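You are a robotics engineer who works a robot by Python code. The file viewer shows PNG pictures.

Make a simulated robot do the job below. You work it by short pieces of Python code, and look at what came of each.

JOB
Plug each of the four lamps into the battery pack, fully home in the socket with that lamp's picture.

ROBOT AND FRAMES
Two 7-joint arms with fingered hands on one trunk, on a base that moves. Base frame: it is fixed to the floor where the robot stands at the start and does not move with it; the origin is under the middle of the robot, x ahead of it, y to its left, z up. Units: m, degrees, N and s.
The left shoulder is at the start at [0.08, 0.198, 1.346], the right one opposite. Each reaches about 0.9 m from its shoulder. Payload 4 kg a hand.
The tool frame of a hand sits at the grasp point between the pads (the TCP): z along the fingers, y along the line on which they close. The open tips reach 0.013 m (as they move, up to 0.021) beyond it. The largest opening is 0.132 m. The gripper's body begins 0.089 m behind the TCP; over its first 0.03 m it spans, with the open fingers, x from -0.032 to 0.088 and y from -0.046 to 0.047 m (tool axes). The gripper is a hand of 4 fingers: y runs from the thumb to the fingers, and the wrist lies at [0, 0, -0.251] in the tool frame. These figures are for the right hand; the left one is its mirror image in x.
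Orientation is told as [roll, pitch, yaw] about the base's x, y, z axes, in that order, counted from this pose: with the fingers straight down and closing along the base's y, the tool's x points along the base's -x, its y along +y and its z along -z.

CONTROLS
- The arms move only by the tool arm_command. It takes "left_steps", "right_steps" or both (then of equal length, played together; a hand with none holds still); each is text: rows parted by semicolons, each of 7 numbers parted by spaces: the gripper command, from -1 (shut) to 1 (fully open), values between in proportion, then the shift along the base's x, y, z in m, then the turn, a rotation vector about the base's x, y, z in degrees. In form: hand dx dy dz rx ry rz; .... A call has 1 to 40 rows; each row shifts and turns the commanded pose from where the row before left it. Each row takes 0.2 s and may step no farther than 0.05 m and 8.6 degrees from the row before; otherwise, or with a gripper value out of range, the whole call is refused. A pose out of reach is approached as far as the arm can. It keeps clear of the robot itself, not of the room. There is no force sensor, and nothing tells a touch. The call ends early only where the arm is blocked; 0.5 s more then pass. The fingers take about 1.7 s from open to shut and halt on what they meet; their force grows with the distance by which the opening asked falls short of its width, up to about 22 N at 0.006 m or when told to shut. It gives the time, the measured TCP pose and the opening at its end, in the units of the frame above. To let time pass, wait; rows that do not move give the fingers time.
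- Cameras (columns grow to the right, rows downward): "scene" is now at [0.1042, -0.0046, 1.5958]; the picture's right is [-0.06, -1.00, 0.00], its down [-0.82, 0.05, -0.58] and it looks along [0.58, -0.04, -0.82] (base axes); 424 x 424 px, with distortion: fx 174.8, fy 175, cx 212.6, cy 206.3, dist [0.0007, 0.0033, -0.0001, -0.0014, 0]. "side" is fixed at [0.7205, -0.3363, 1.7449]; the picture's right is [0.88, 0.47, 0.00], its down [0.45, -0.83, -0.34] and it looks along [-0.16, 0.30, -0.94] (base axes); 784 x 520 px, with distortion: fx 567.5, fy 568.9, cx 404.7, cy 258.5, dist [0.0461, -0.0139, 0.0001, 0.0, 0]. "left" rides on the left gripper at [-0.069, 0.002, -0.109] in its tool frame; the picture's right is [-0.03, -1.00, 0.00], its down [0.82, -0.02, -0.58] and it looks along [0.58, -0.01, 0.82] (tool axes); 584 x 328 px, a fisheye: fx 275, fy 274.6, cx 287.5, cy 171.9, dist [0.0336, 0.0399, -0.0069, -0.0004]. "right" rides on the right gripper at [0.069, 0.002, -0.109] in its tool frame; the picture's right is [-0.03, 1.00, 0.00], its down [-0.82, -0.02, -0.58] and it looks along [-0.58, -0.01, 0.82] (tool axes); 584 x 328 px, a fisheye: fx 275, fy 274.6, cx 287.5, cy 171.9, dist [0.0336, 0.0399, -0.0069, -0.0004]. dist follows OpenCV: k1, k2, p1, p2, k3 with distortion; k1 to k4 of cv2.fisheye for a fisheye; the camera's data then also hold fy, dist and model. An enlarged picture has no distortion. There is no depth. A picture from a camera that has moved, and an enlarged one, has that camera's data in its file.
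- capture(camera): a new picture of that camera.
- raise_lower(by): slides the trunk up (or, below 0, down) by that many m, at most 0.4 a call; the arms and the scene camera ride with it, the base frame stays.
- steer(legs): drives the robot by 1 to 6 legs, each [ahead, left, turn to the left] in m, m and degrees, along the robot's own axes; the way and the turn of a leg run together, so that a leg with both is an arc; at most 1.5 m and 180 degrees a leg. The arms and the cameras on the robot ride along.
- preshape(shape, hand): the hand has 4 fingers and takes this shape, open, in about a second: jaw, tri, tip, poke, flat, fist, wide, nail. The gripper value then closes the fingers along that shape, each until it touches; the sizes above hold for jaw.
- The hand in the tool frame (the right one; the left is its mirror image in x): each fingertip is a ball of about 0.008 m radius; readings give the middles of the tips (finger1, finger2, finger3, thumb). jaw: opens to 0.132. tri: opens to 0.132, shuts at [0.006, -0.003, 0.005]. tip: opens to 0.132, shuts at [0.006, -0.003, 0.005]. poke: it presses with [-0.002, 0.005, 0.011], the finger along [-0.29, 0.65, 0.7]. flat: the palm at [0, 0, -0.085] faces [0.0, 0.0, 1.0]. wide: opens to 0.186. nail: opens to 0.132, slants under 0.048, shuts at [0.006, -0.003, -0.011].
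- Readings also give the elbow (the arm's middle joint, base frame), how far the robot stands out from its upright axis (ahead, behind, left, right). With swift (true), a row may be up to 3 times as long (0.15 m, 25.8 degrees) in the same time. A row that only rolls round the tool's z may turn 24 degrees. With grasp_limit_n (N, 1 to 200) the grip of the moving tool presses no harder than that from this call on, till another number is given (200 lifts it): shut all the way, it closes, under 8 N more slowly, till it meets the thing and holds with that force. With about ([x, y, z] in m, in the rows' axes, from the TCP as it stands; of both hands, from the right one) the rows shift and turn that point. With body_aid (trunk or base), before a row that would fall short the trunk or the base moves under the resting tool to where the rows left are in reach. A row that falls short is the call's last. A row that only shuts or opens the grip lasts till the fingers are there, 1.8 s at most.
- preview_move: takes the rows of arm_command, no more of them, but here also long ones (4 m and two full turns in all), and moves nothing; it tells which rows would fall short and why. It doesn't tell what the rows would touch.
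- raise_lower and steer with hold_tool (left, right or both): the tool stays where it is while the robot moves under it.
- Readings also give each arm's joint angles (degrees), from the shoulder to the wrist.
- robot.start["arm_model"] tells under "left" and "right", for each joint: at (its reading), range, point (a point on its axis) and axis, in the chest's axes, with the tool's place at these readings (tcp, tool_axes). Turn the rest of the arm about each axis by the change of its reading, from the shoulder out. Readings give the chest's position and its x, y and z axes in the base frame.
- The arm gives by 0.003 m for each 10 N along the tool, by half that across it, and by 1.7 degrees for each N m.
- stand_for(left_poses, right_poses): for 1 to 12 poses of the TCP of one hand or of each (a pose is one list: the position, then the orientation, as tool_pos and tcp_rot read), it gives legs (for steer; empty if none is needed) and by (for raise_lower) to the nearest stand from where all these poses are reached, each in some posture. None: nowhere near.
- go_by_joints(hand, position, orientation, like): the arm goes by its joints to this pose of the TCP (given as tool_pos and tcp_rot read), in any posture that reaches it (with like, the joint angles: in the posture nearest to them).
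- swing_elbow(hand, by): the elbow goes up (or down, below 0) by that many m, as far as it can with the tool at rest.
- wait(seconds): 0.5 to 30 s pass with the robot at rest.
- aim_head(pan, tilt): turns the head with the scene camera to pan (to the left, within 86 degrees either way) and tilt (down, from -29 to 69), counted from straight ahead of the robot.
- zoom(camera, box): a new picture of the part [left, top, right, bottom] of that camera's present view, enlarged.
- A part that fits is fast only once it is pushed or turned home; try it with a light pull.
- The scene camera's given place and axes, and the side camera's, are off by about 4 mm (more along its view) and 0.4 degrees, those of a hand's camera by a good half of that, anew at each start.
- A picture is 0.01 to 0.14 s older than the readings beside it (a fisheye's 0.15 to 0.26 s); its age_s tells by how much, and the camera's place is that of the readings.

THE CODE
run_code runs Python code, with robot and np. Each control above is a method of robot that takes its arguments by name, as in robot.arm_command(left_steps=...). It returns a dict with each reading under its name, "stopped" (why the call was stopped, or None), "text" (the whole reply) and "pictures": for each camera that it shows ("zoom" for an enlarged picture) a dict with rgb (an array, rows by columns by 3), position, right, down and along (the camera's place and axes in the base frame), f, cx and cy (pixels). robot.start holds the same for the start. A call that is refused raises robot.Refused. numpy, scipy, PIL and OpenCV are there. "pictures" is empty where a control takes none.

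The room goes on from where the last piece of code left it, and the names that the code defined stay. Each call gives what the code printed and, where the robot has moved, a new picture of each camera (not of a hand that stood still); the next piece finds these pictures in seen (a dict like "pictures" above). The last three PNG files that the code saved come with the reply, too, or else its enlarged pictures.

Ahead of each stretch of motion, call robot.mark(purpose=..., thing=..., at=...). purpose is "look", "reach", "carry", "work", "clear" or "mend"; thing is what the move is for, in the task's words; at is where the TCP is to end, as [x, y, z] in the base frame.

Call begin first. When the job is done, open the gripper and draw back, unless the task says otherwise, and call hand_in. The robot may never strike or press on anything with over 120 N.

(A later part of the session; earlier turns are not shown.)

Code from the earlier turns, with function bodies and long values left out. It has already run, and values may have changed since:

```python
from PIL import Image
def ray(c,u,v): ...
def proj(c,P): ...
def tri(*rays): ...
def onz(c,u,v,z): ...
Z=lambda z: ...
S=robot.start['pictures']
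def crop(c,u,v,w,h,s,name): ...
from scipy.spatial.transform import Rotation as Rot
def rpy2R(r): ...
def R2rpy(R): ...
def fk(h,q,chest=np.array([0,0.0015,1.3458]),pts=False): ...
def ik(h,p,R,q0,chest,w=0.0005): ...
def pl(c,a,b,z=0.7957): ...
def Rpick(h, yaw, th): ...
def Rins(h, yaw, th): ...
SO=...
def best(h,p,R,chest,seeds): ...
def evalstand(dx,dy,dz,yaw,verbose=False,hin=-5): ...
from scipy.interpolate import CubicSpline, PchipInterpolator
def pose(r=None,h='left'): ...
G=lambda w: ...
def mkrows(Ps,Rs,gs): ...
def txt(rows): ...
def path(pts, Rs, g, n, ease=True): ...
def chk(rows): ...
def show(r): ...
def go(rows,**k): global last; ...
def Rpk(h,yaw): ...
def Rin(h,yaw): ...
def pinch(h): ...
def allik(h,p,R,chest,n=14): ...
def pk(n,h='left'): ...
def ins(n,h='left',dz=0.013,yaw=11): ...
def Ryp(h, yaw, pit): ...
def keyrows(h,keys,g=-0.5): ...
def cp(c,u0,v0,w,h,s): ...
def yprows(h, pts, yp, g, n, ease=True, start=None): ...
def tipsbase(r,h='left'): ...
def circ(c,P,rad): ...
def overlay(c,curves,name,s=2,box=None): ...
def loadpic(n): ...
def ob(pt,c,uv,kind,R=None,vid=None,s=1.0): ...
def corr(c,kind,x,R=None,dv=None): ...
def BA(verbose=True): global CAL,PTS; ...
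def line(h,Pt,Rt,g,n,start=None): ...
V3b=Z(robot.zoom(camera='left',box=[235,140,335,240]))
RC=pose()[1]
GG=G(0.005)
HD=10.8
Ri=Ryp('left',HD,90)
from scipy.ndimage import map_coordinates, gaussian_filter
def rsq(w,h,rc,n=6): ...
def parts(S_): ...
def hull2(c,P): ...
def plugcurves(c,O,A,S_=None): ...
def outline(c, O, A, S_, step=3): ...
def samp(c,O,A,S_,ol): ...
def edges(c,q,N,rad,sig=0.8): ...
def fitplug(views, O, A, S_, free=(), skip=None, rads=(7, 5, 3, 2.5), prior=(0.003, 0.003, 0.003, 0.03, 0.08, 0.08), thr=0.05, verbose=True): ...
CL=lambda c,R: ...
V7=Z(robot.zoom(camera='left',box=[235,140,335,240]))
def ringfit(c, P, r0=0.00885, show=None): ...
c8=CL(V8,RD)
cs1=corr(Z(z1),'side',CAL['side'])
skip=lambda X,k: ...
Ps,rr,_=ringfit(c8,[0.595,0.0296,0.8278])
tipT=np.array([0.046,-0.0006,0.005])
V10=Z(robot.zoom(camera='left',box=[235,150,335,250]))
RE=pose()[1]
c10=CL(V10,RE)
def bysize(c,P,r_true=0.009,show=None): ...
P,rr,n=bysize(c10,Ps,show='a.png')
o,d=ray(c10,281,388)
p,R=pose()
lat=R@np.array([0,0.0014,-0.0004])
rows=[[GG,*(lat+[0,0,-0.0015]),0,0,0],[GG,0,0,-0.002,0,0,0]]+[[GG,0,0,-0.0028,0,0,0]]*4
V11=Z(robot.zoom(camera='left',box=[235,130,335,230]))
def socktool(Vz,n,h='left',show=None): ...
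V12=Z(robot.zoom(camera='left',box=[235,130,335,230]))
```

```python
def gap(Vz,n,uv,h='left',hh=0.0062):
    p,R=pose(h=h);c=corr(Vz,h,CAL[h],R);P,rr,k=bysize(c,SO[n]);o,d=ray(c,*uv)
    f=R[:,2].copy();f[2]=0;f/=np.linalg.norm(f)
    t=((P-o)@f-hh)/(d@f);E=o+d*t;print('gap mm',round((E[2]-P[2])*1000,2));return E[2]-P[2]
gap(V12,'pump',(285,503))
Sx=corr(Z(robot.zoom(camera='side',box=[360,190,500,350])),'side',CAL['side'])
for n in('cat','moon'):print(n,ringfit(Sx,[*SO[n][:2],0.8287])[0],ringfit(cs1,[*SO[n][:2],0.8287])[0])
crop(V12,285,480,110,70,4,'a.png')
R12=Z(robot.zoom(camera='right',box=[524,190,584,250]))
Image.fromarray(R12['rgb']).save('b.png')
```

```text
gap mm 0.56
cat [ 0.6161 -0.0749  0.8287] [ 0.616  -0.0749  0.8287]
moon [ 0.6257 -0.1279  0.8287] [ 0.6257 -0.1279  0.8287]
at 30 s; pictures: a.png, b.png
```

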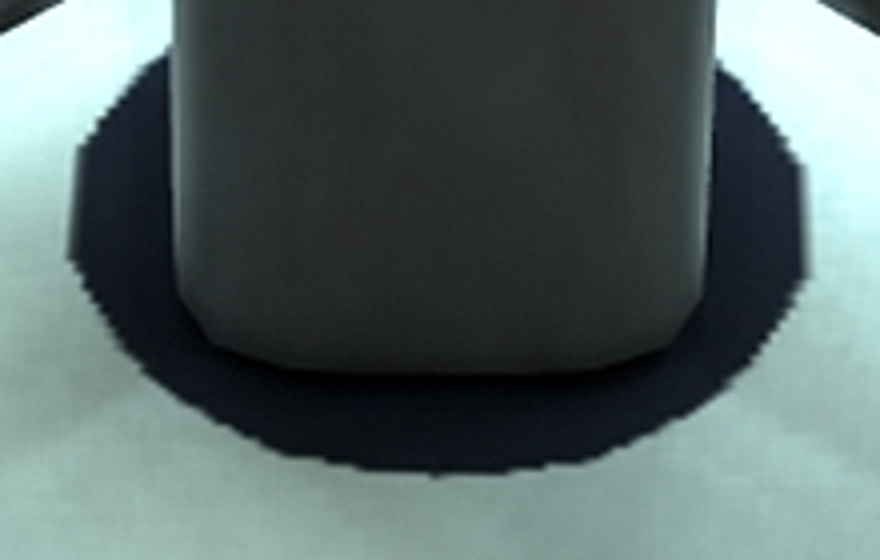

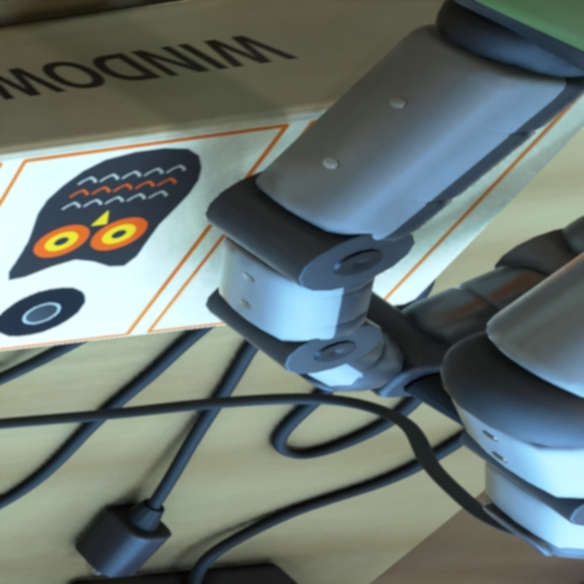

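```python
r=go(np.array([[GG,0.0006,0,-0.0028,0,0,0],[GG,0,0,0,0,0,0]]))
V13=Z(robot.zoom(camera='left',box=[235,130,335,230]))
socktool(V13,'pump')
def shoulder_v(Vz,u0=285,v0=470,v1=560):
    g=Vz['rgb'].astype(float)[:,u0-15:u0+16].mean(1);g=g[:,0]+g[:,1]
    ring=v0+np.argmax(np.diff(g[v0:v1+30]))+0.5
    seg=np.diff(np.log(g[v0:int(ring)-5]+5));sv=v0+np.argmin(seg)+0.5
    return sv,ring
for V_ in (V12,V13):print(shoulder_v(V_))
gap(V13,'pump',(285,shoulder_v(V13)[0]))
```

```text
rows 2 max step 0.0029 max turn 0.0
stopped None t 30.4 pos [0.59, 0.0285, 0.8644] rot [-148.5, -89.4, 159.3] w 0.005
tips [[-0.0178, 0.0109, 0.0053], [0.0184, 0.0102, 0.0047], [0.0191, -0.0115, 0.0051], [-0.018, -0.0104, 0.0053]] q [-19.2, -35.7, 11.9, 108.9, 71.6, 35.4, 1.8] chest [0.103, -0.1597, 1.2291]
socket by size [0.5952 0.0283 0.8271] 68 tool [ 0.0373 -0.0009  0.0047] | on plane [0.5949 0.0283 0.8274] 0.00897 tool [ 0.037  -0.0009  0.0044]
(np.float64(503.5), np.float64(527.5))
(np.float64(498.5), np.float64(520.5))
gap mm 0.15
at 30 s; pictures: scene, left, side, 088_zoom.png
```

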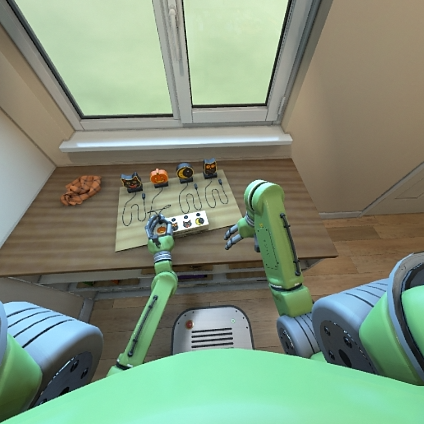

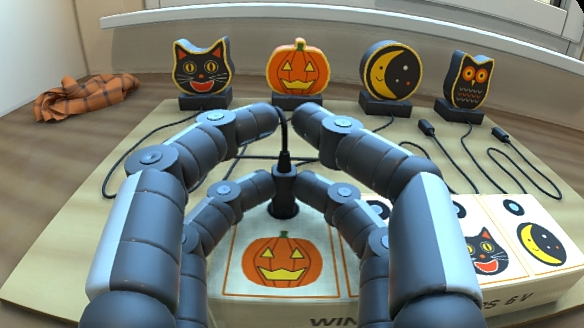

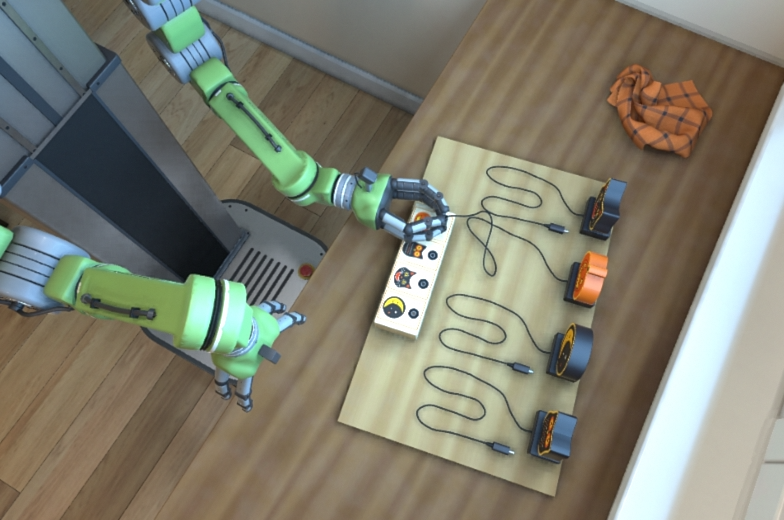

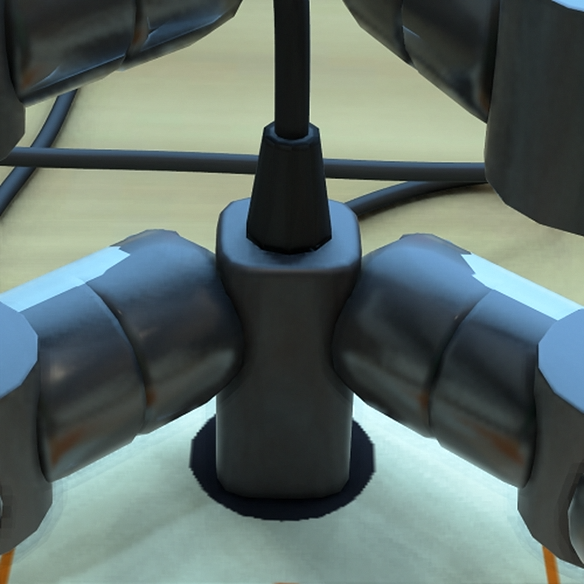

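```python
r=go(np.array([[GG,-0.0004,0,0.005,0,0,0],[GG,0,0,0.004,0,0,0],[GG,0,0,0,0,0,0]]))
V14=Z(robot.zoom(camera='left',box=[235,130,335,230]))
socktool(V14,'pump');print(shoulder_v(V14));gap(V14,'pump',(285,shoulder_v(V14)[0]))
```

```text
rows 3 max step 0.005 max turn 0.0
stopped None t 31.3 pos [0.5891, 0.0293, 0.8652] rot [-45.7, -89.6, 56.4] w 0.0049
tips [[-0.0178, 0.0109, 0.0053], [0.0184, 0.0102, 0.0047], [0.0191, -0.0115, 0.0051], [-0.018, -0.0104, 0.0053]] q [-19.1, -36.7, 12.8, 109.5, 73.9, 35.0, -0.4] chest [0.1047, -0.1607, 1.2272]
socket by size [0.5955 0.0299 0.8283] 69 tool [ 0.0369 -0.0005  0.0066] | on plane [0.5964 0.03   0.8274] 0.00907 tool [ 0.0378 -0.0005  0.0075]
(np.float64(500.5), np.float64(523.5))
gap mm 0.26
at 31 s; pictures: scene, left, side, 091_zoom.png
```

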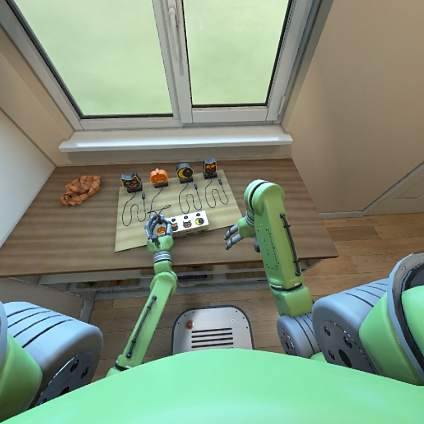

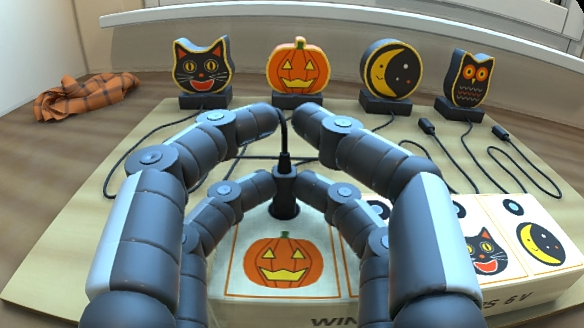

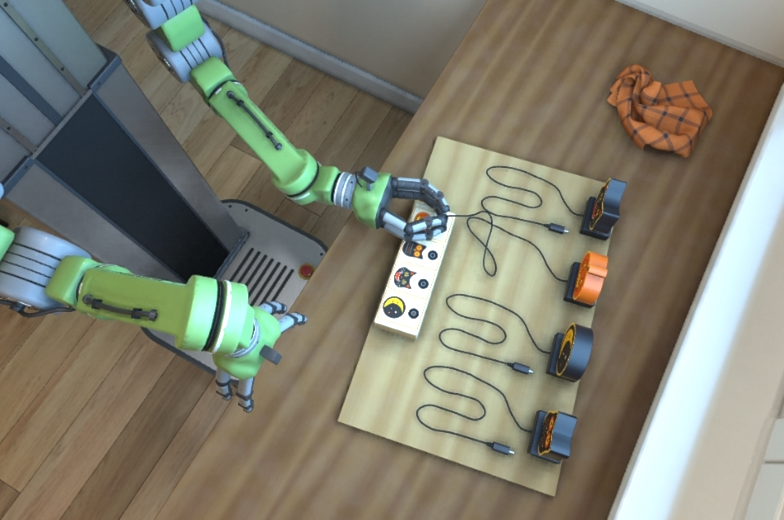

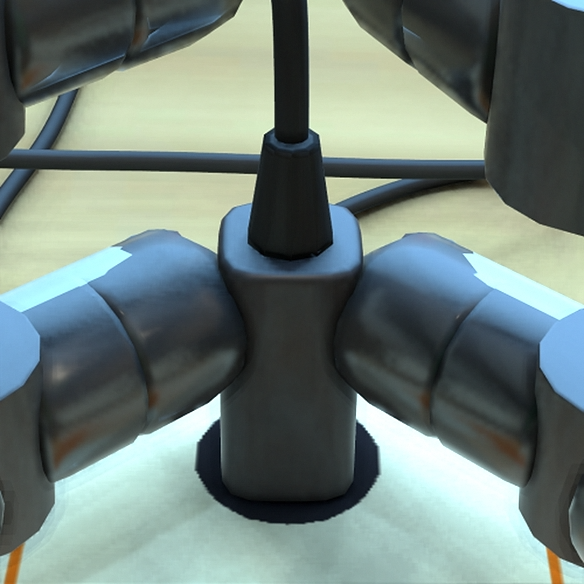

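```python
hd=np.array([np.cos(np.radians(HD)),np.sin(np.radians(HD)),0])
GO=G(0.026)
p,R=pose()
robot.mark(purpose='clear',thing='plug of the pumpkin lamp',at=[float(x) for x in p-0.035*hd+[0,0,0.012]])
rel=np.array([[GO,0,0,-0.001,0,0,0],[GO,0,0,0,0,0,0],[GO,*(-0.012*hd+[0,0,0.002]),0,0,0],[GO,*(-0.023*hd+[0,0,0.011]),0,0,0]])
p1=p+rel[:,1:4].sum(0)
Pc=np.array([0.7524,0.1377,0.803])
rows=yprows('left',[[0.555,0.04,0.925],[0.64,0.105,0.935],[0.735,0.134,0.885],Pc+[0,0,0.03]],[(0,HD,90),(0.12,HD,80),(0.4,30,35),(0.66,105,0),(0.97,190.8,0),(1,190.8,0)],GO,33,start=(p1,R))
chk(rows);pv=robot.preview_move(left_steps=txt(np.vstack([rel,rows])));print(pv['text'])
r=go(rel)
V15=Z(robot.zoom(camera='left',box=[235,100,335,200]))
```

```text
rows 33 max step 0.0135 max turn 10.85
every row is in reach
left fingertips at the last pose, as now bent (base frame): [[0.738, 0.124, 0.828], [0.773, 0.131, 0.828], [0.769, 0.152, 0.828], [0.734, 0.145, 0.828]]
rows 4 max step 0.0255 max turn 0.0
stopped None t 32.6 pos [0.5565, 0.0244, 0.8768] rot [-43.9, -89.7, 54.5] w 0.0247
tips [[-0.0183, 0.0208, 0.0049], [0.0181, 0.0196, 0.0055], [0.0183, -0.0203, 0.005], [-0.0178, -0.0211, 0.0048]] q [-26.0, -42.4, 13.2, 114.4, 72.7, 43.1, -3.2] chest [0.1058, -0.159, 1.228]
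at 33 s; pictures: scene, left, side, 095_zoom.png
```

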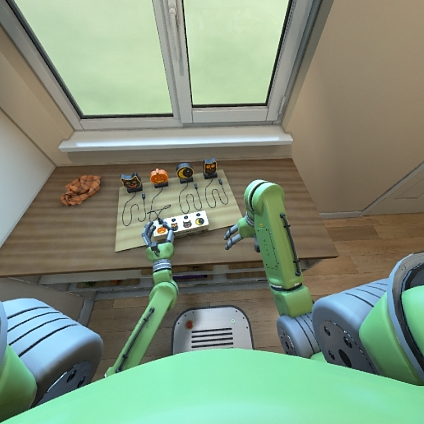

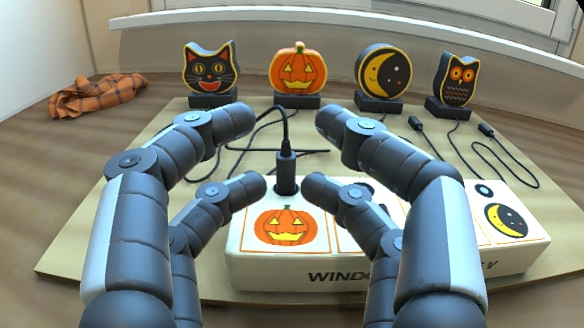

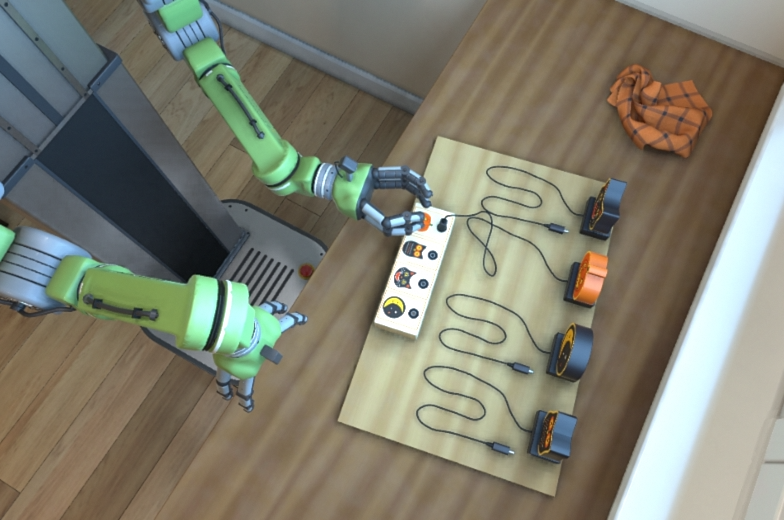

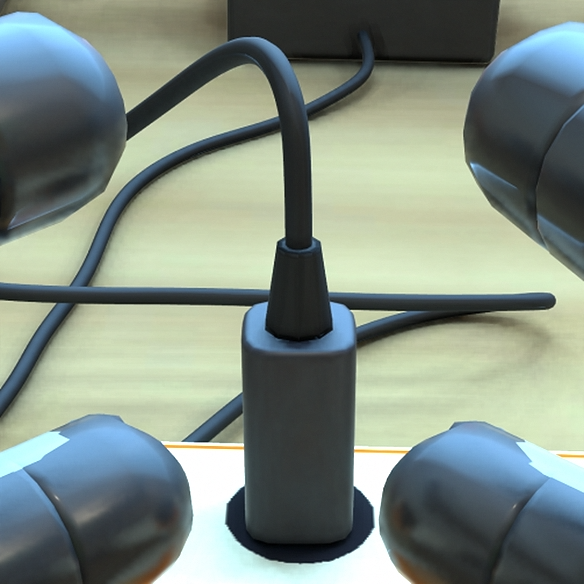

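```python
def flow(h,keys,g,start=None,amax=8.4,vmax=0.035,yp0=None):
    # keys: (pos,yaw,pit) ; first key is the present pose's yaw/pit (pos ignored)
    p,R=start or pose(h=h)
    K=np.array([[*(p if i==0 else k[0]),k[1],k[2]] for i,k in enumerate(keys)],float)
    d=np.diff(K,axis=0);c=np.sqrt((np.linalg.norm(d[:,:3],axis=1)/vmax)**2+(np.linalg.norm(d[:,3:],axis=1)/amax)**2)+1e-6
    L=np.r_[0,np.cumsum(c)];F=PchipInterpolator(L/L[-1],K);s=np.linspace(0,1,2001);X=F(s);d=np.diff(X,axis=0)
    c=np.sqrt((np.linalg.norm(d[:,:3],axis=1)/vmax)**2*0.5+(np.linalg.norm(d[:,3:],axis=1)/amax)**2)
    c=np.maximum(c,np.linalg.norm(d[:,:3],axis=1)/vmax);C=np.r_[0,np.cumsum(c)]
    n=int(np.ceil(C[-1]+0.8));w=np.ones(n);w[0]=w[-1]=0.6;T=np.r_[0,np.cumsum(w)]/w.sum()*C[-1]
    X=F(np.interp(T,C,s));RR=[R]+[Ryp(h,a,b) for a,b in X[1:,3:]]
    return mkrows(X[:,:3],RR,[g]*(n+1) if np.isscalar(g) else np.interp(np.linspace(0,1,n+1),*zip(*g)))
robot.mark(purpose='reach',thing='plug of the cat lamp',at=[float(x) for x in Pc])
rows=flow('left',[(None,HD,90),([0.555,0.04,0.92],HD+3,75),([0.62,0.09,0.935],40,35),([0.70,0.125,0.905],110,0),(Pc+[0,0,0.028],190.8,0)],GO)
chk(rows);pv=robot.preview_move(left_steps=txt(rows));print(pv['text'])
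if pv['text'].startswith('every'):
    r=go(rows)
    V16=Z(robot.zoom(camera='left',box=[235,105,335,205]))
```

```text
rows 29 max step 0.0233 max turn 8.08
every row is in reach
left fingertips at the last pose, as now bent (base frame): [[0.738, 0.113, 0.827], [0.773, 0.12, 0.827], [0.766, 0.16, 0.827], [0.73, 0.154, 0.827]]
rows 29 max step 0.0233 max turn 8.08
stopped None t 39.4 pos [0.7526, 0.1355, 0.8325] rot [0.0, 0.0, -169.4] w 0.0252
tips [[-0.0183, 0.0208, 0.0049], [0.0182, 0.0209, 0.0047], [0.0179, -0.0209, 0.0049], [-0.0178, -0.0211, 0.0048]] q [10.0, 43.7, 7.9, 54.4, 130.1, 134.4, 40.8] chest [0.1075, -0.1585, 1.2328]
at 39 s; pictures: scene, left, side, 099_zoom.png
```

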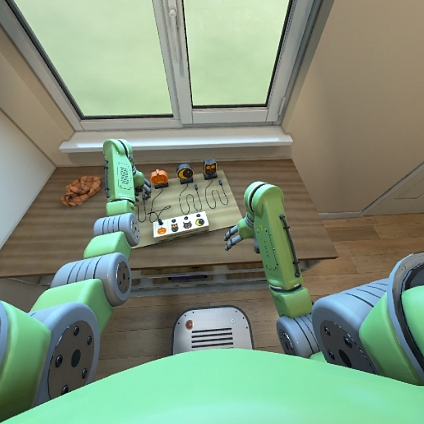

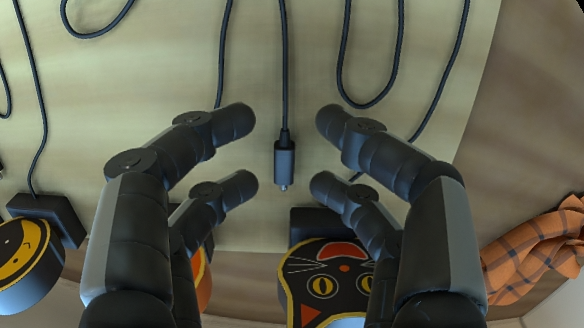

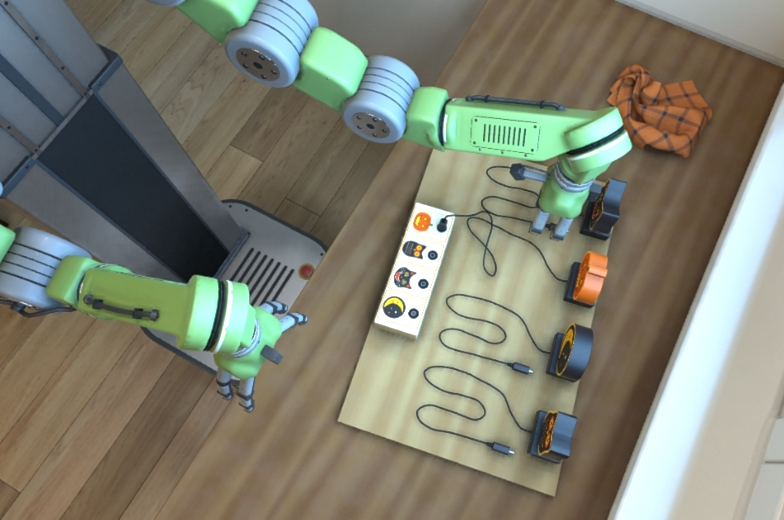

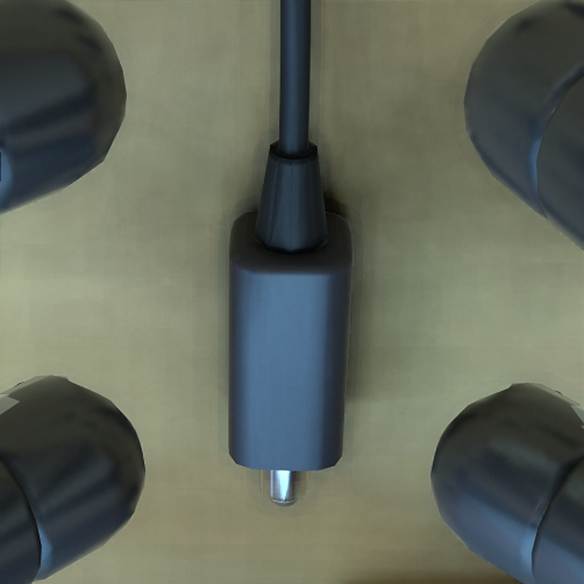

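```python
def plugpose(Vz,rel_uv,sh_uv,tip_uv,h='left',z=0.7968):
    p,R=pose(h=h);c=corr(Vz,h,CAL[h],R)
    a=onz(c,*rel_uv,z);s=onz(c,*sh_uv,z+0.0058);t=onz(c,*tip_uv,z+0.0005)
    yaw=np.degrees(np.arctan2(*(s-a)[1::-1]));print('relief',a,'shoulder',s,'tip',t,'len',np.linalg.norm(t-a).round(5),'yaw',round(yaw,2));return a,s,t,yaw
c3=CL(V3b,RC);a=onz(c3,290,76,0.7968);t=onz(c3,280,454,0.7973);s=onz(c3,280,423,0.8026);print('ref',a,s,t,np.linalg.norm(t-a),(s-np.array([0.7758,0.0077,0.8049]))@RC)
a,s,t,yaw=plugpose(V16,(294,150),(284,470),(282,505))
u=np.array([np.cos(np.radians(yaw)),np.sin(np.radians(yaw)),0]);Rg=Rpk('left',yaw)
Pc=s-0.0355*u;Pc[2]=0.8032;print(Pc)
rows=np.vstack([line('left',Pc,Rg,GO,4),[[GO,0,0,0,0,0,0],[GG,0,0,0,0,0,0]]])
r=go(rows)
V17=Z(robot.zoom(camera='left',box=[235,140,335,240]))
```

```text
ref [0.7771 0.0076 0.7968] [0.8117 0.014  0.8026] [0.8209 0.0158 0.7973] 0.04461676414781626 [0.0364 0.0005 0.0024]
relief [0.7535 0.1386 0.7968] shoulder [0.7893 0.145  0.8026] tip [0.7984 0.1466 0.7973] len 0.04567 yaw 10.21
[0.7543 0.1387 0.8032]
rows 6 max step 0.0109 max turn 0.14
stopped None t 41.9 pos [0.7546, 0.1396, 0.8026] rot [0.1, 0.0, -169.4] w 0.0058
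tips [[-0.0175, 0.0047, 0.002], [0.0184, 0.0127, 0.0052], [0.0181, -0.0105, 0.004], [-0.0179, -0.0066, 0.0037]] q [10.2, 45.2, 3.8, 53.4, 134.1, 128.4, 44.5] chest [0.1083, -0.1594, 1.2258]
at 42 s; pictures: scene, left, side, 102_zoom.png
```

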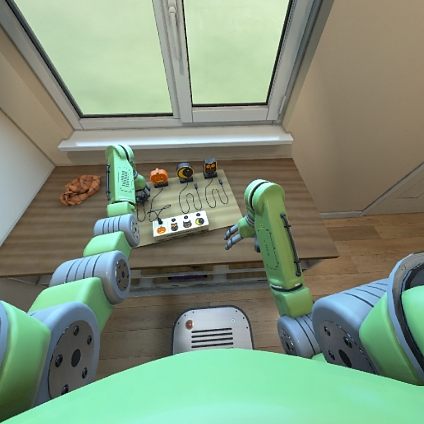

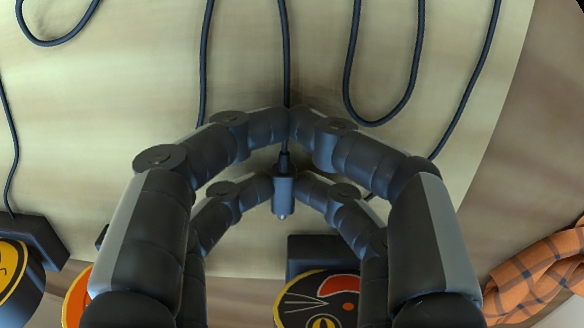

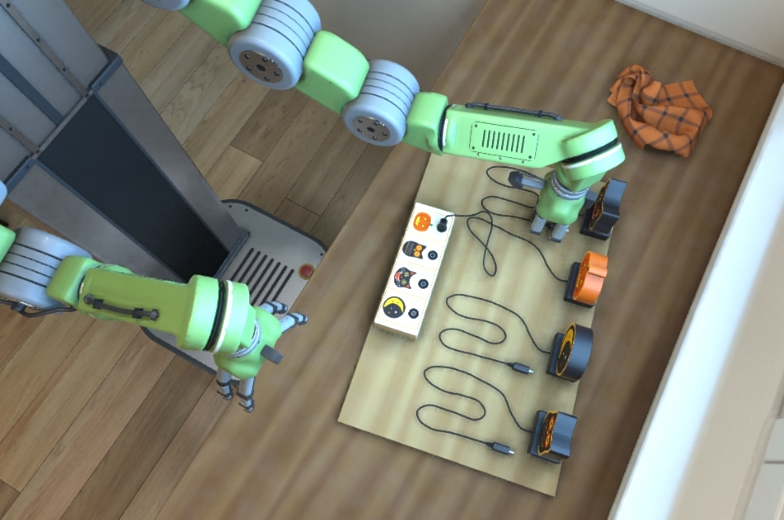

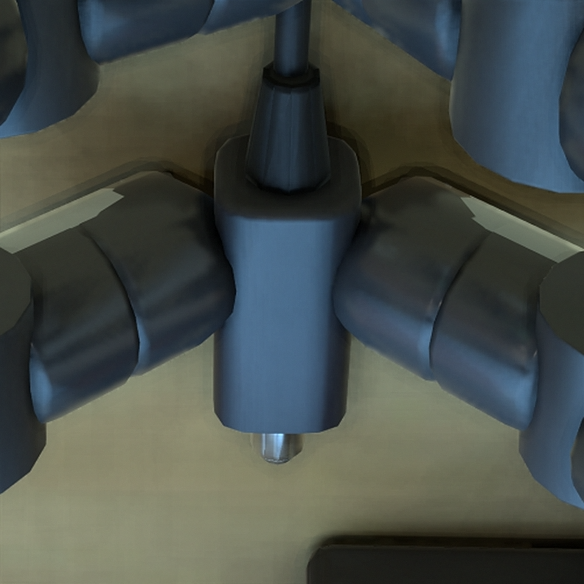

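```python
for n,xy in dict(owl=(0.6064,-0.022),cat=(0.616,-0.0749),moon=(0.6257,-0.1279)).items(): SO[n]=np.array([xy[0]-0.0012,xy[1]-0.0014,0.8274])
Ph=SO['cat']+[0,0,0.010]-Ri@tipT
p,R=pose();p1=p+[0,0,0.016]
lift=np.array([[GG,0,0,0.006,0,0,0],[GG,0,0,0.010,0,0,0]])
rows=flow('left',[(None,yaw+180,0),(p1+[-0.002,-0.003,0.028],yaw+174,0),([0.735,0.07,0.90],135,0),([0.705,-0.02,0.92],70,12),([0.665,-0.064,0.92],25,48),([0.622,-0.075,0.905],HD+1,80),(Ph,HD,90)],GG,start=(p1,R))
rows=np.vstack([lift,rows]);chk(rows)
robot.mark(purpose='carry',thing='plug of the cat lamp',at=[float(x) for x in Ph])
pv=robot.preview_move(left_steps=txt(rows));print(pv['text'])
if pv['text'].startswith('every'):
    r=go(rows)
    V18=Z(robot.zoom(camera='left',box=[235,152,335,252]))
    V18b=Z(robot.zoom(camera='left',box=[235,140,335,240]))
```

```text
rows 31 max step 0.0199 max turn 8.18
every row is in reach
left fingertips at the last pose, as now bent (base frame): [[0.61, -0.072, 0.901], [0.611, -0.064, 0.865], [0.616, -0.086, 0.865], [0.613, -0.083, 0.901]]
rows 31 max step 0.0199 max turn 8.18
stopped None t 48.8 pos [0.6086, -0.0775, 0.8842] rot [87.7, -89.9, -77.1] w 0.0051
tips [[-0.0175, 0.0101, 0.0045], [0.0176, 0.0112, 0.0062], [0.0178, -0.0116, 0.0061], [-0.0176, -0.011, 0.006]] q [-42.6, -36.9, 36.3, 89.7, 72.5, 62.5, -16.1] chest [0.1066, -0.1602, 1.2268]
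at 49 s; pictures: scene, left, side, 106_zoom.png, 107_zoom.png
```

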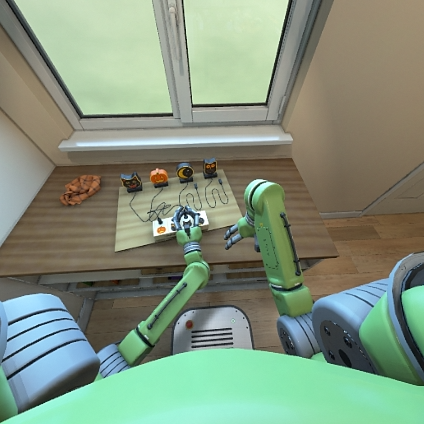

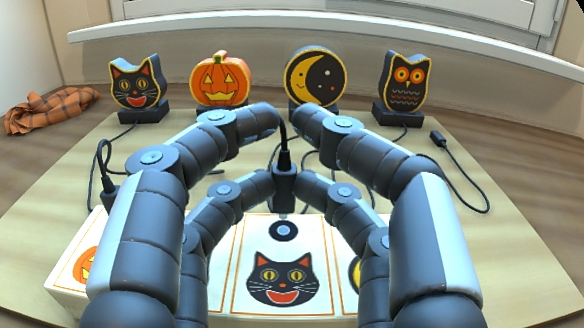

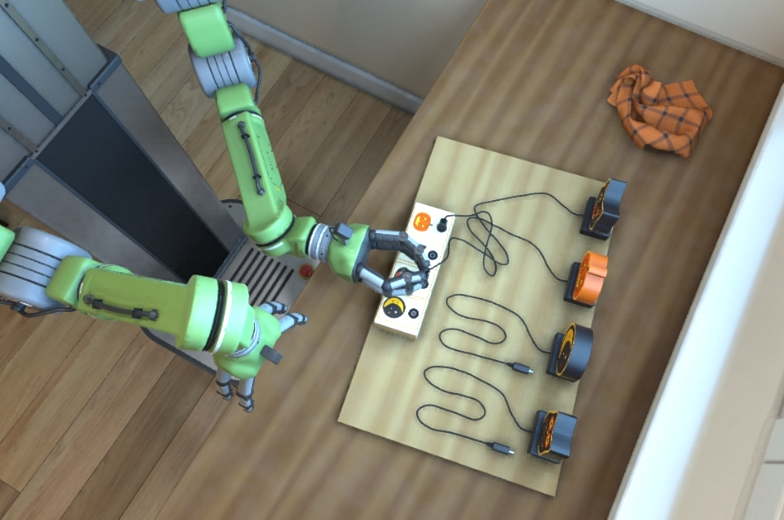

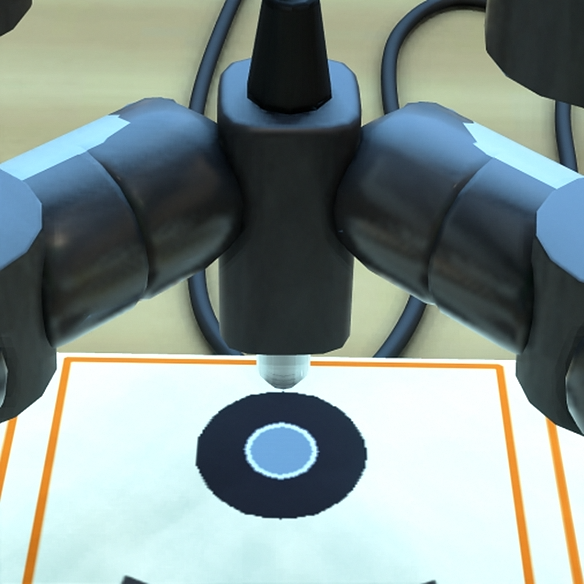

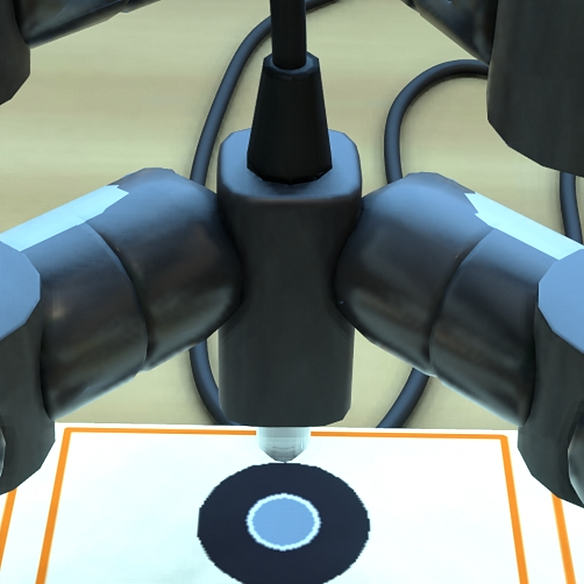

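```python
def toolcam(c,h,p,R):
    c=corr(c,h,CAL[h],R);d=dict(c);d['position']=(np.array(c['position'])-p)@R
    for k in('right','down','along'):d[k]=np.array(c[k])@R
    return d
def skip2(X,k): return ((k==0)&(X[:,0]<-0.007)&(X[:,0]>-0.0225)&(np.abs(X[:,1])>0.004))|((k==1)&(X[:,0]<-0.032)&(np.abs(X[:,1])<0.0018))|((k==0)&(X[:,0]<-0.024)&(np.abs(X[:,1])<0.004))
p,R=pose()
T18=toolcam(V18b,'left',p,R)
T7=dict(T18);T7['rgb']=V7['rgb']   # same box, same mount
print(V7['f'],V18b['f'],V7['cx'],V18b['cx'],V7['cy'],V18b['cy'])
o,d=ray(T7,288,90);print('relief end',o+d*(0.005-o[2])/d[2])
SH=dict(w=0.00628,h=0.00628,rc=0.003,L=0.026,pl=0.0095,pr=0.0026,rl=0.009,r1=0.0025,r2=0.0038)
O7,A7,SHF,D=fitplug([T7],np.array([0.037,-0.0006,0.005]),np.eye(3),SH,free=('w','rc','L','pl','rl','r1','r2','pr','h'),skip=skip2,prior=(.001,.002,.00005,.02,.001,.03),rads=(5,4,3,2.5))
print(O7,{k:round(float(v)*1000,2) for k,v in SHF.items()},Rot.from_matrix(A7).as_rotvec(degrees=True))
overlay(T7,plugcurves(T7,O7,A7,SHF),'a.png',s=2,box=(150,40,420,500))
def inhand(T,O0,name='b.png',A0=np.eye(3)):
    O,A,_,D=fitplug([T],np.array(O0),A0,SHF,skip=skip2,prior=(.004,.003,.003,.04,.08,.06),rads=(9,6,4,3,2.5))
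    tp=O+A@[SHF['pl'],0,0];print('shoulder',O,'tip',tp,'rot',Rot.from_matrix(A).as_rotvec(degrees=True),'pinch z',(O+A@[0.018-O[0],0,0])[2].round(4))
    q=proj(T,O)[0].astype(int);overlay(T,plugcurves(T,O,A,SHF),name,s=2,box=(q[0]-135,max(0,q[1]-390),q[0]+135,q[1]+90));return O,A,tp
O,A,tp=inhand(T18,[0.034,-0.0008,0.0043])
st=socktool(V18,'cat')
```

```text
1561.7 1561.7 306.8 306.8 184.4 184.4
relief end [0.0025 0.0011 0.005 ]
n 169 med res px 0.35256919344484156
[0.0387 0.0002 0.005 ] {'w': 6.72, 'h': 5.07, 'rc': 3.1, 'L': 27.75, 'pl': 7.99, 'pr': 1.9, 'rl': 9.32, 'r1': 2.52, 'r2': 4.86} [-3.0244  0.0044  0.5298]
n 185 med res px 0.5998857679037247
shoulder [ 0.0299  0.0001 -0.0016] tip [ 0.0379  0.0002 -0.001 ] rot [-1.7671 -3.8439  0.2818] pinch z -0.0024
socket by size [ 0.6152 -0.0752  0.8269] 87 tool [0.0573 0.0009 0.0069] | on plane [ 0.6147 -0.0753  0.8274] 0.00896 tool [0.0568 0.0009 0.0064]
at 49 s; pictures: a.png, b.png
```

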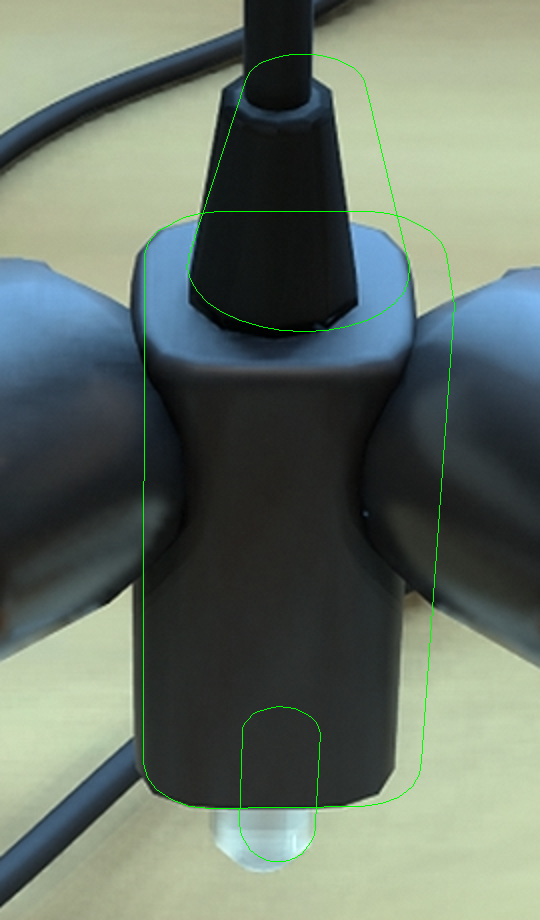

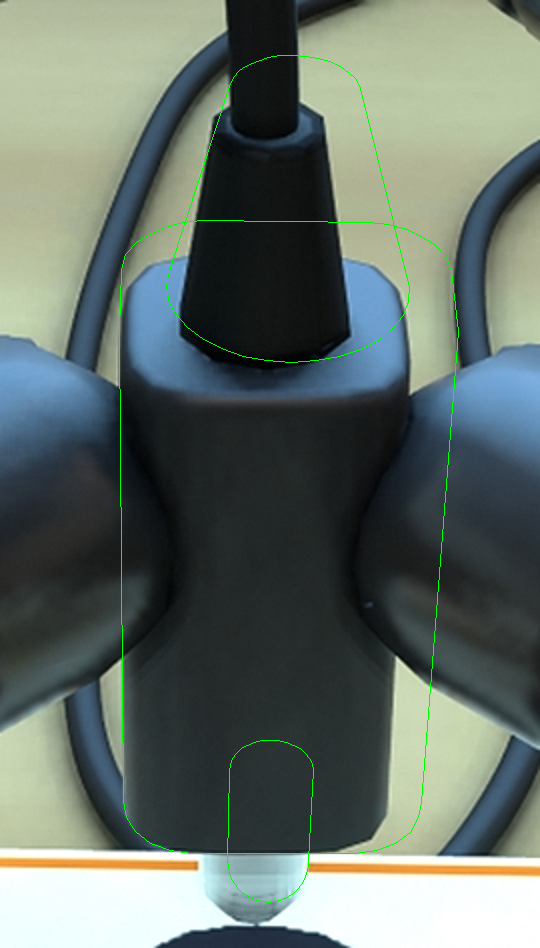

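```python
TC={}
for h in('left','right'):
    p_,R_=pose(robot.start,h);c=S[h]
    print(h,(np.array(c['position'])-p_)@R_,[np.array(c[k])@R_ for k in('right','down','along')])
    M=np.stack([np.array(c[k])@R_ for k in('right','down','along')],1);U,_,Vt=np.linalg.svd(M);M=U@Vt
    TC[h]=dict(position=np.array([-0.0692 if h=='left' else 0.0692,0.002,-0.109]),right=M[:,0],down=M[:,1],along=M[:,2])
def tcam(c,h='left'):
    d=dict(c);d.update(TC[h]);return corr(d,h,CAL[h],np.eye(3))
def wcam(c,h='left',pr=None):
    p,R=pr or pose(h=h);d=tcam(c,h);d['position']=p+R@d['position']
    for k in('right','down','along'):d[k]=R@d[k]
    return d
T7=tcam(V7);T18=tcam(V18b)
for uv in((288,90),(281,448)):
    o,d=ray(T7,*uv);print(o+d*(0.005-o[2])/d[2])
```

```text
left [-0.0703  0.0022 -0.1097] [array([-0.0263, -0.9997,  0.003 ]), array([ 0.8151, -0.0231, -0.5788]), array([ 0.5787, -0.0127,  0.8154])]
right [ 0.0695  0.0022 -0.109 ] [array([-0.0236,  0.9997, -0.0003]), array([-0.8152, -0.0194, -0.5788]), array([-0.5786, -0.0134,  0.8155])]
[0.0016 0.0006 0.005 ]
[0.0437 0.0005 0.005 ]
at 49 s; pictures: none, as the robot has not moved
```

```python
def socktool(Vz,n,h='left',show=None,pr=None):
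    p,R=pr or pose(h=h);c=wcam(Vz,h,(p,R));P,rr,k=bysize(c,SO[n],show=show)
    print('socket by size',P,k,'tool',(P-p)@R);return (P-p)@R
for V_,pp in((V10,[0.5915,0.0285,0.8786]),(V11,[0.5893,0.0281,0.8668]),(V12,[0.5879,0.0288,0.8653]),(V13,[0.59,0.0285,0.8644]),(V14,[0.5891,0.0293,0.8652])):
    socktool(V_,'pump',pr=(np.array(pp),RE))
O7,A7,SHF,D=fitplug([T7],np.array([0.0372,0.0005,0.005]),np.eye(3),SH,free=('w','rc','L','pl','rl','r1','r2','pr','h'),skip=skip2,prior=(.001,.002,.00005,.02,.001,.03),rads=(5,4,3,2.5))
print(O7,{k:round(float(v)*1000,2) for k,v in SHF.items()},Rot.from_matrix(A7).as_rotvec(degrees=True))
overlay(T7,plugcurves(T7,O7,A7,SHF),'a.png',s=2,box=(150,40,420,500))
O,A,tp=inhand(T18,O7+[-0.0032,0.0003,-0.0007])
st=socktool(V18,'cat')
```

```text
socket by size [0.5953 0.0308 0.8272] 79 tool [0.0514 0.0018 0.0045]
socket by size [0.5943 0.0289 0.8251] 69 tool [0.0416 0.0001 0.0053]
socket by size [0.5933 0.0299 0.8271] 69 tool [0.0381 0.0002 0.0058]
socket by size [0.5955 0.0298 0.8271] 68 tool [0.0373 0.0005 0.0059]
socket by size [0.5948 0.0301 0.8274] 69 tool [ 0.0378 -0.      0.006 ]
n 271 med res px 0.24930360894423084
[0.0369 0.0005 0.005 ] {'w': 6.25, 'h': 6.24, 'rc': 3.46, 'L': 25.63, 'pl': 9.72, 'pr': 2.28, 'rl': 9.78, 'r1': 2.35, 'r2': 3.75} [-1.0075  0.0017 -0.2186]
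n 268 med res px 0.25040834565972
shoulder [0.0345 0.0003 0.0046] tip [0.0442 0.0003 0.0044] rot [-1.8935  1.0863 -0.1139] pinch z 0.0049
socket by size [ 0.615  -0.0759  0.8277] 87 tool [0.0565 0.0003 0.0066]
at 49 s; pictures: a.png, b.png
```

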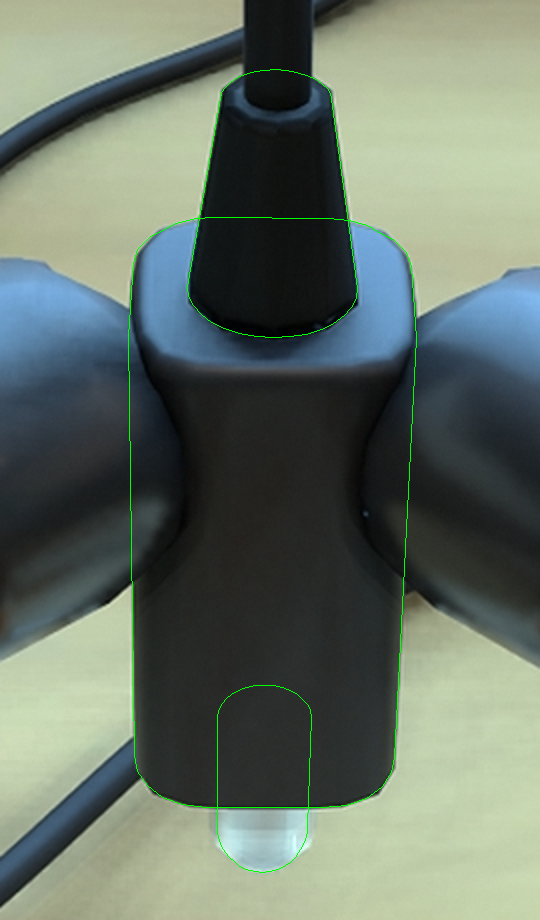

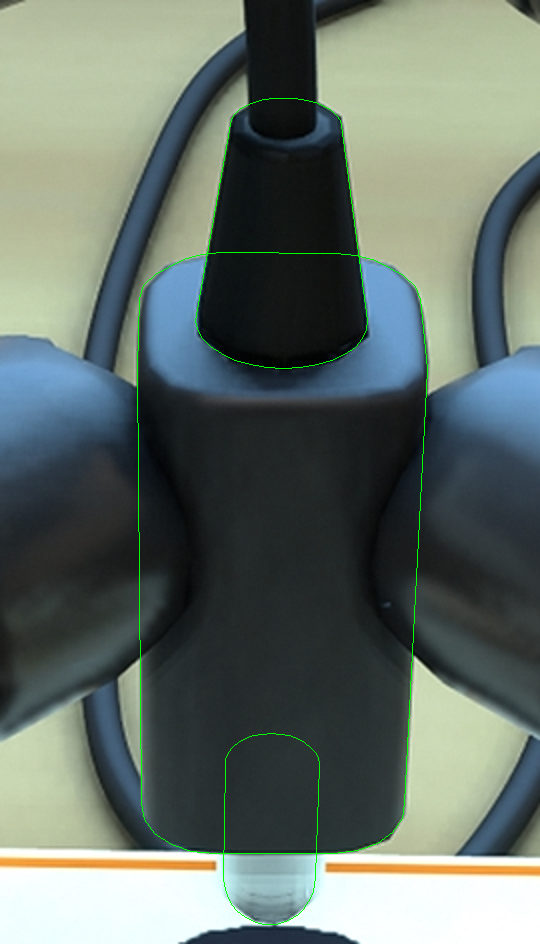

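```python
BIAS=np.array([0.0006,-0.0002,0.0008])
def pushrows(st,O,tp,h='left',depth=0.0075):
    p,R=pose(h=h);sx=1 if h=='left' else -1
    b=BIAS*[sx,1,1];e=st-(tp+b);lat=R@np.array([0,e[1],e[2]]);dn=-(R@e)[2];lat=(R@e);lat[2]=0
    print('lateral mm',lat*1000,'to touch mm',dn*1000)
    a=dn-0.002;rows=[[GG,*(lat*0.7+[0,0,-a*0.5]),0,0,0],[GG,*(lat*0.3+[0,0,-a*0.5]),0,0,0]]
    k=3;rows+=[[GG,0,0,-(depth+0.002)/k,0,0,0]]*k
    return np.array(rows)
robot.mark(purpose='work',thing='cat plug into the cat socket',at=[0.61,-0.077,0.862])
r=go(pushrows(st,O,tp))
V19=Z(robot.zoom(camera='left',box=[235,130,335,230]));st2=socktool(V19,'cat')
```

```text
lateral mm [1.2977 0.4482 0.    ] to touch mm 11.747670363712295
rows 5 max step 0.005 max turn 0.0
stopped None t 50.3 pos [0.6096, -0.0766, 0.868] rot [172.9, -89.7, -162.2] w 0.0052
tips [[-0.0175, 0.0101, 0.0045], [0.018, 0.0107, 0.005], [0.0171, -0.0119, 0.0052], [-0.0176, -0.011, 0.006]] q [-42.2, -35.1, 34.3, 87.4, 70.3, 62.1, -12.3] chest [0.1048, -0.1601, 1.2257]
socket by size [ 0.6143 -0.0754  0.8268] 69 tool [0.0412 0.0002 0.0047]
at 50 s; pictures: scene, left, side, 110_zoom.png
```

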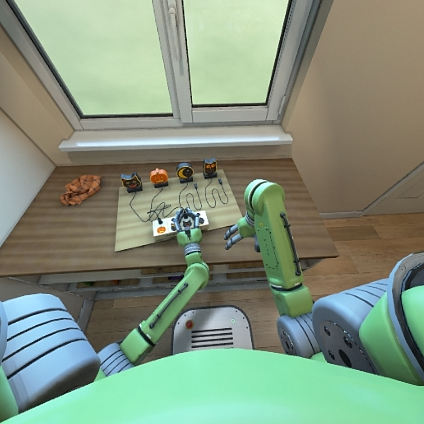

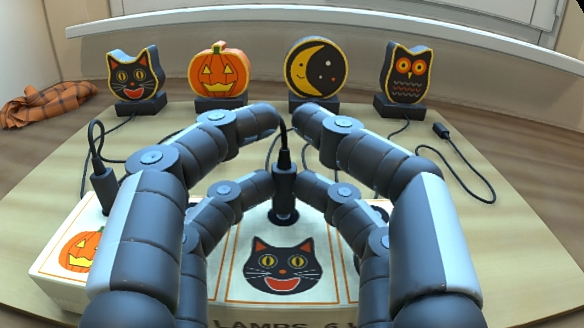

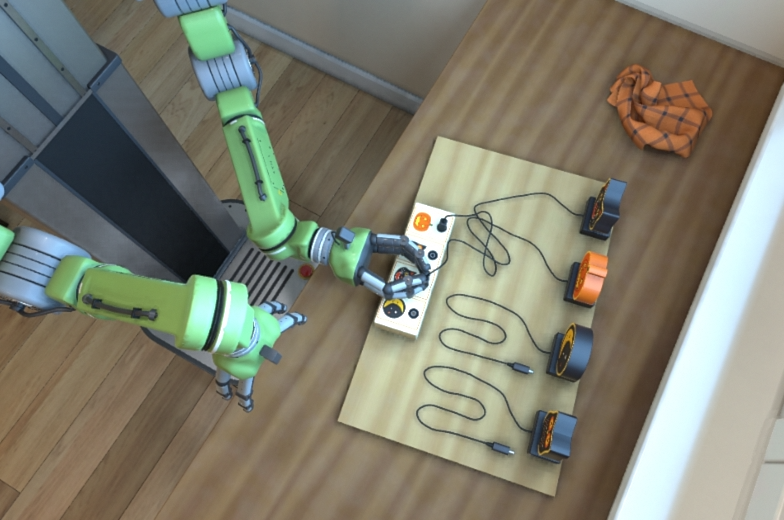

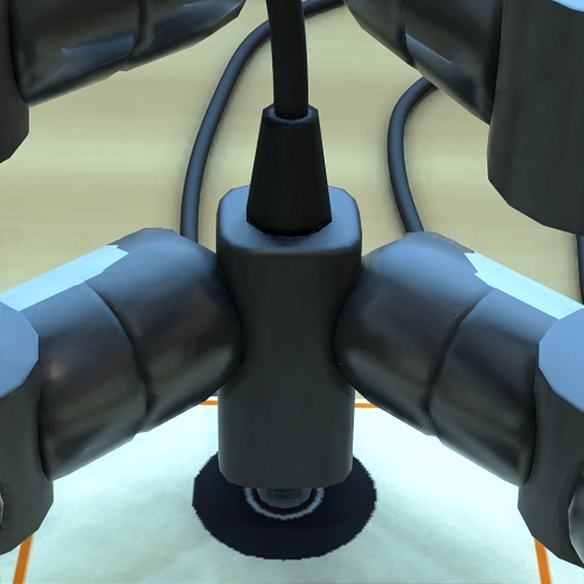

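```python
def check(n,h='left',box=[235,130,335,230]):
    Vz=Z(robot.zoom(camera=h,box=box));st=socktool(Vz,n,h)
    p,R=pose(h=h);c=wcam(Vz,h);P=p+R@st;f=R[:,2].copy();f[2]=0;f/=np.linalg.norm(f)
    q=proj(c,P-0.009*f)[0];u0=int(round(q[0]))
    g=Vz['rgb'].astype(float)[:,u0-15:u0+16].mean(1);g=g[:,0]+g[:,1];v1=int(q[1])-6;v0=v1-60
    seg=np.diff(gaussian_filter(np.log(g[v0:v1]+5),0.7));sv=v0+np.argmin(seg)+0.5
    o,d=ray(c,u0,sv);E=o+d*((P-o)@f-0.0062)/(d@f);print('shoulder v',sv,'ring v',q[1].round(1),'gap mm',round((E[2]-P[2])*1000,2))
    return Vz
r=go(np.array([[GG,0.0001,0,-0.0028,0,0,0]]*4+[[GG,0,0,0,0,0,0]]))
V20=check('cat')
```

```text
rows 5 max step 0.0028 max turn 0.0
stopped None t 51.4 pos [0.608, -0.0783, 0.8622] rot [-179.8, -89.4, -169.5] w 0.0057
tips [[-0.0175, 0.0101, 0.0045], [0.0172, 0.0118, 0.0046], [0.0179, -0.0106, 0.0041], [-0.0176, -0.011, 0.006]] q [-42.4, -34.2, 33.2, 86.2, 68.9, 62.5, -10.6] chest [0.104, -0.1608, 1.2269]
socket by size [ 0.6137 -0.0764  0.8288] 50 tool [0.0334 0.0008 0.0056]
shoulder v 469.5 ring v 492.3 gap mm 0.22
at 51 s; pictures: scene, left, side, 113_zoom.png
```

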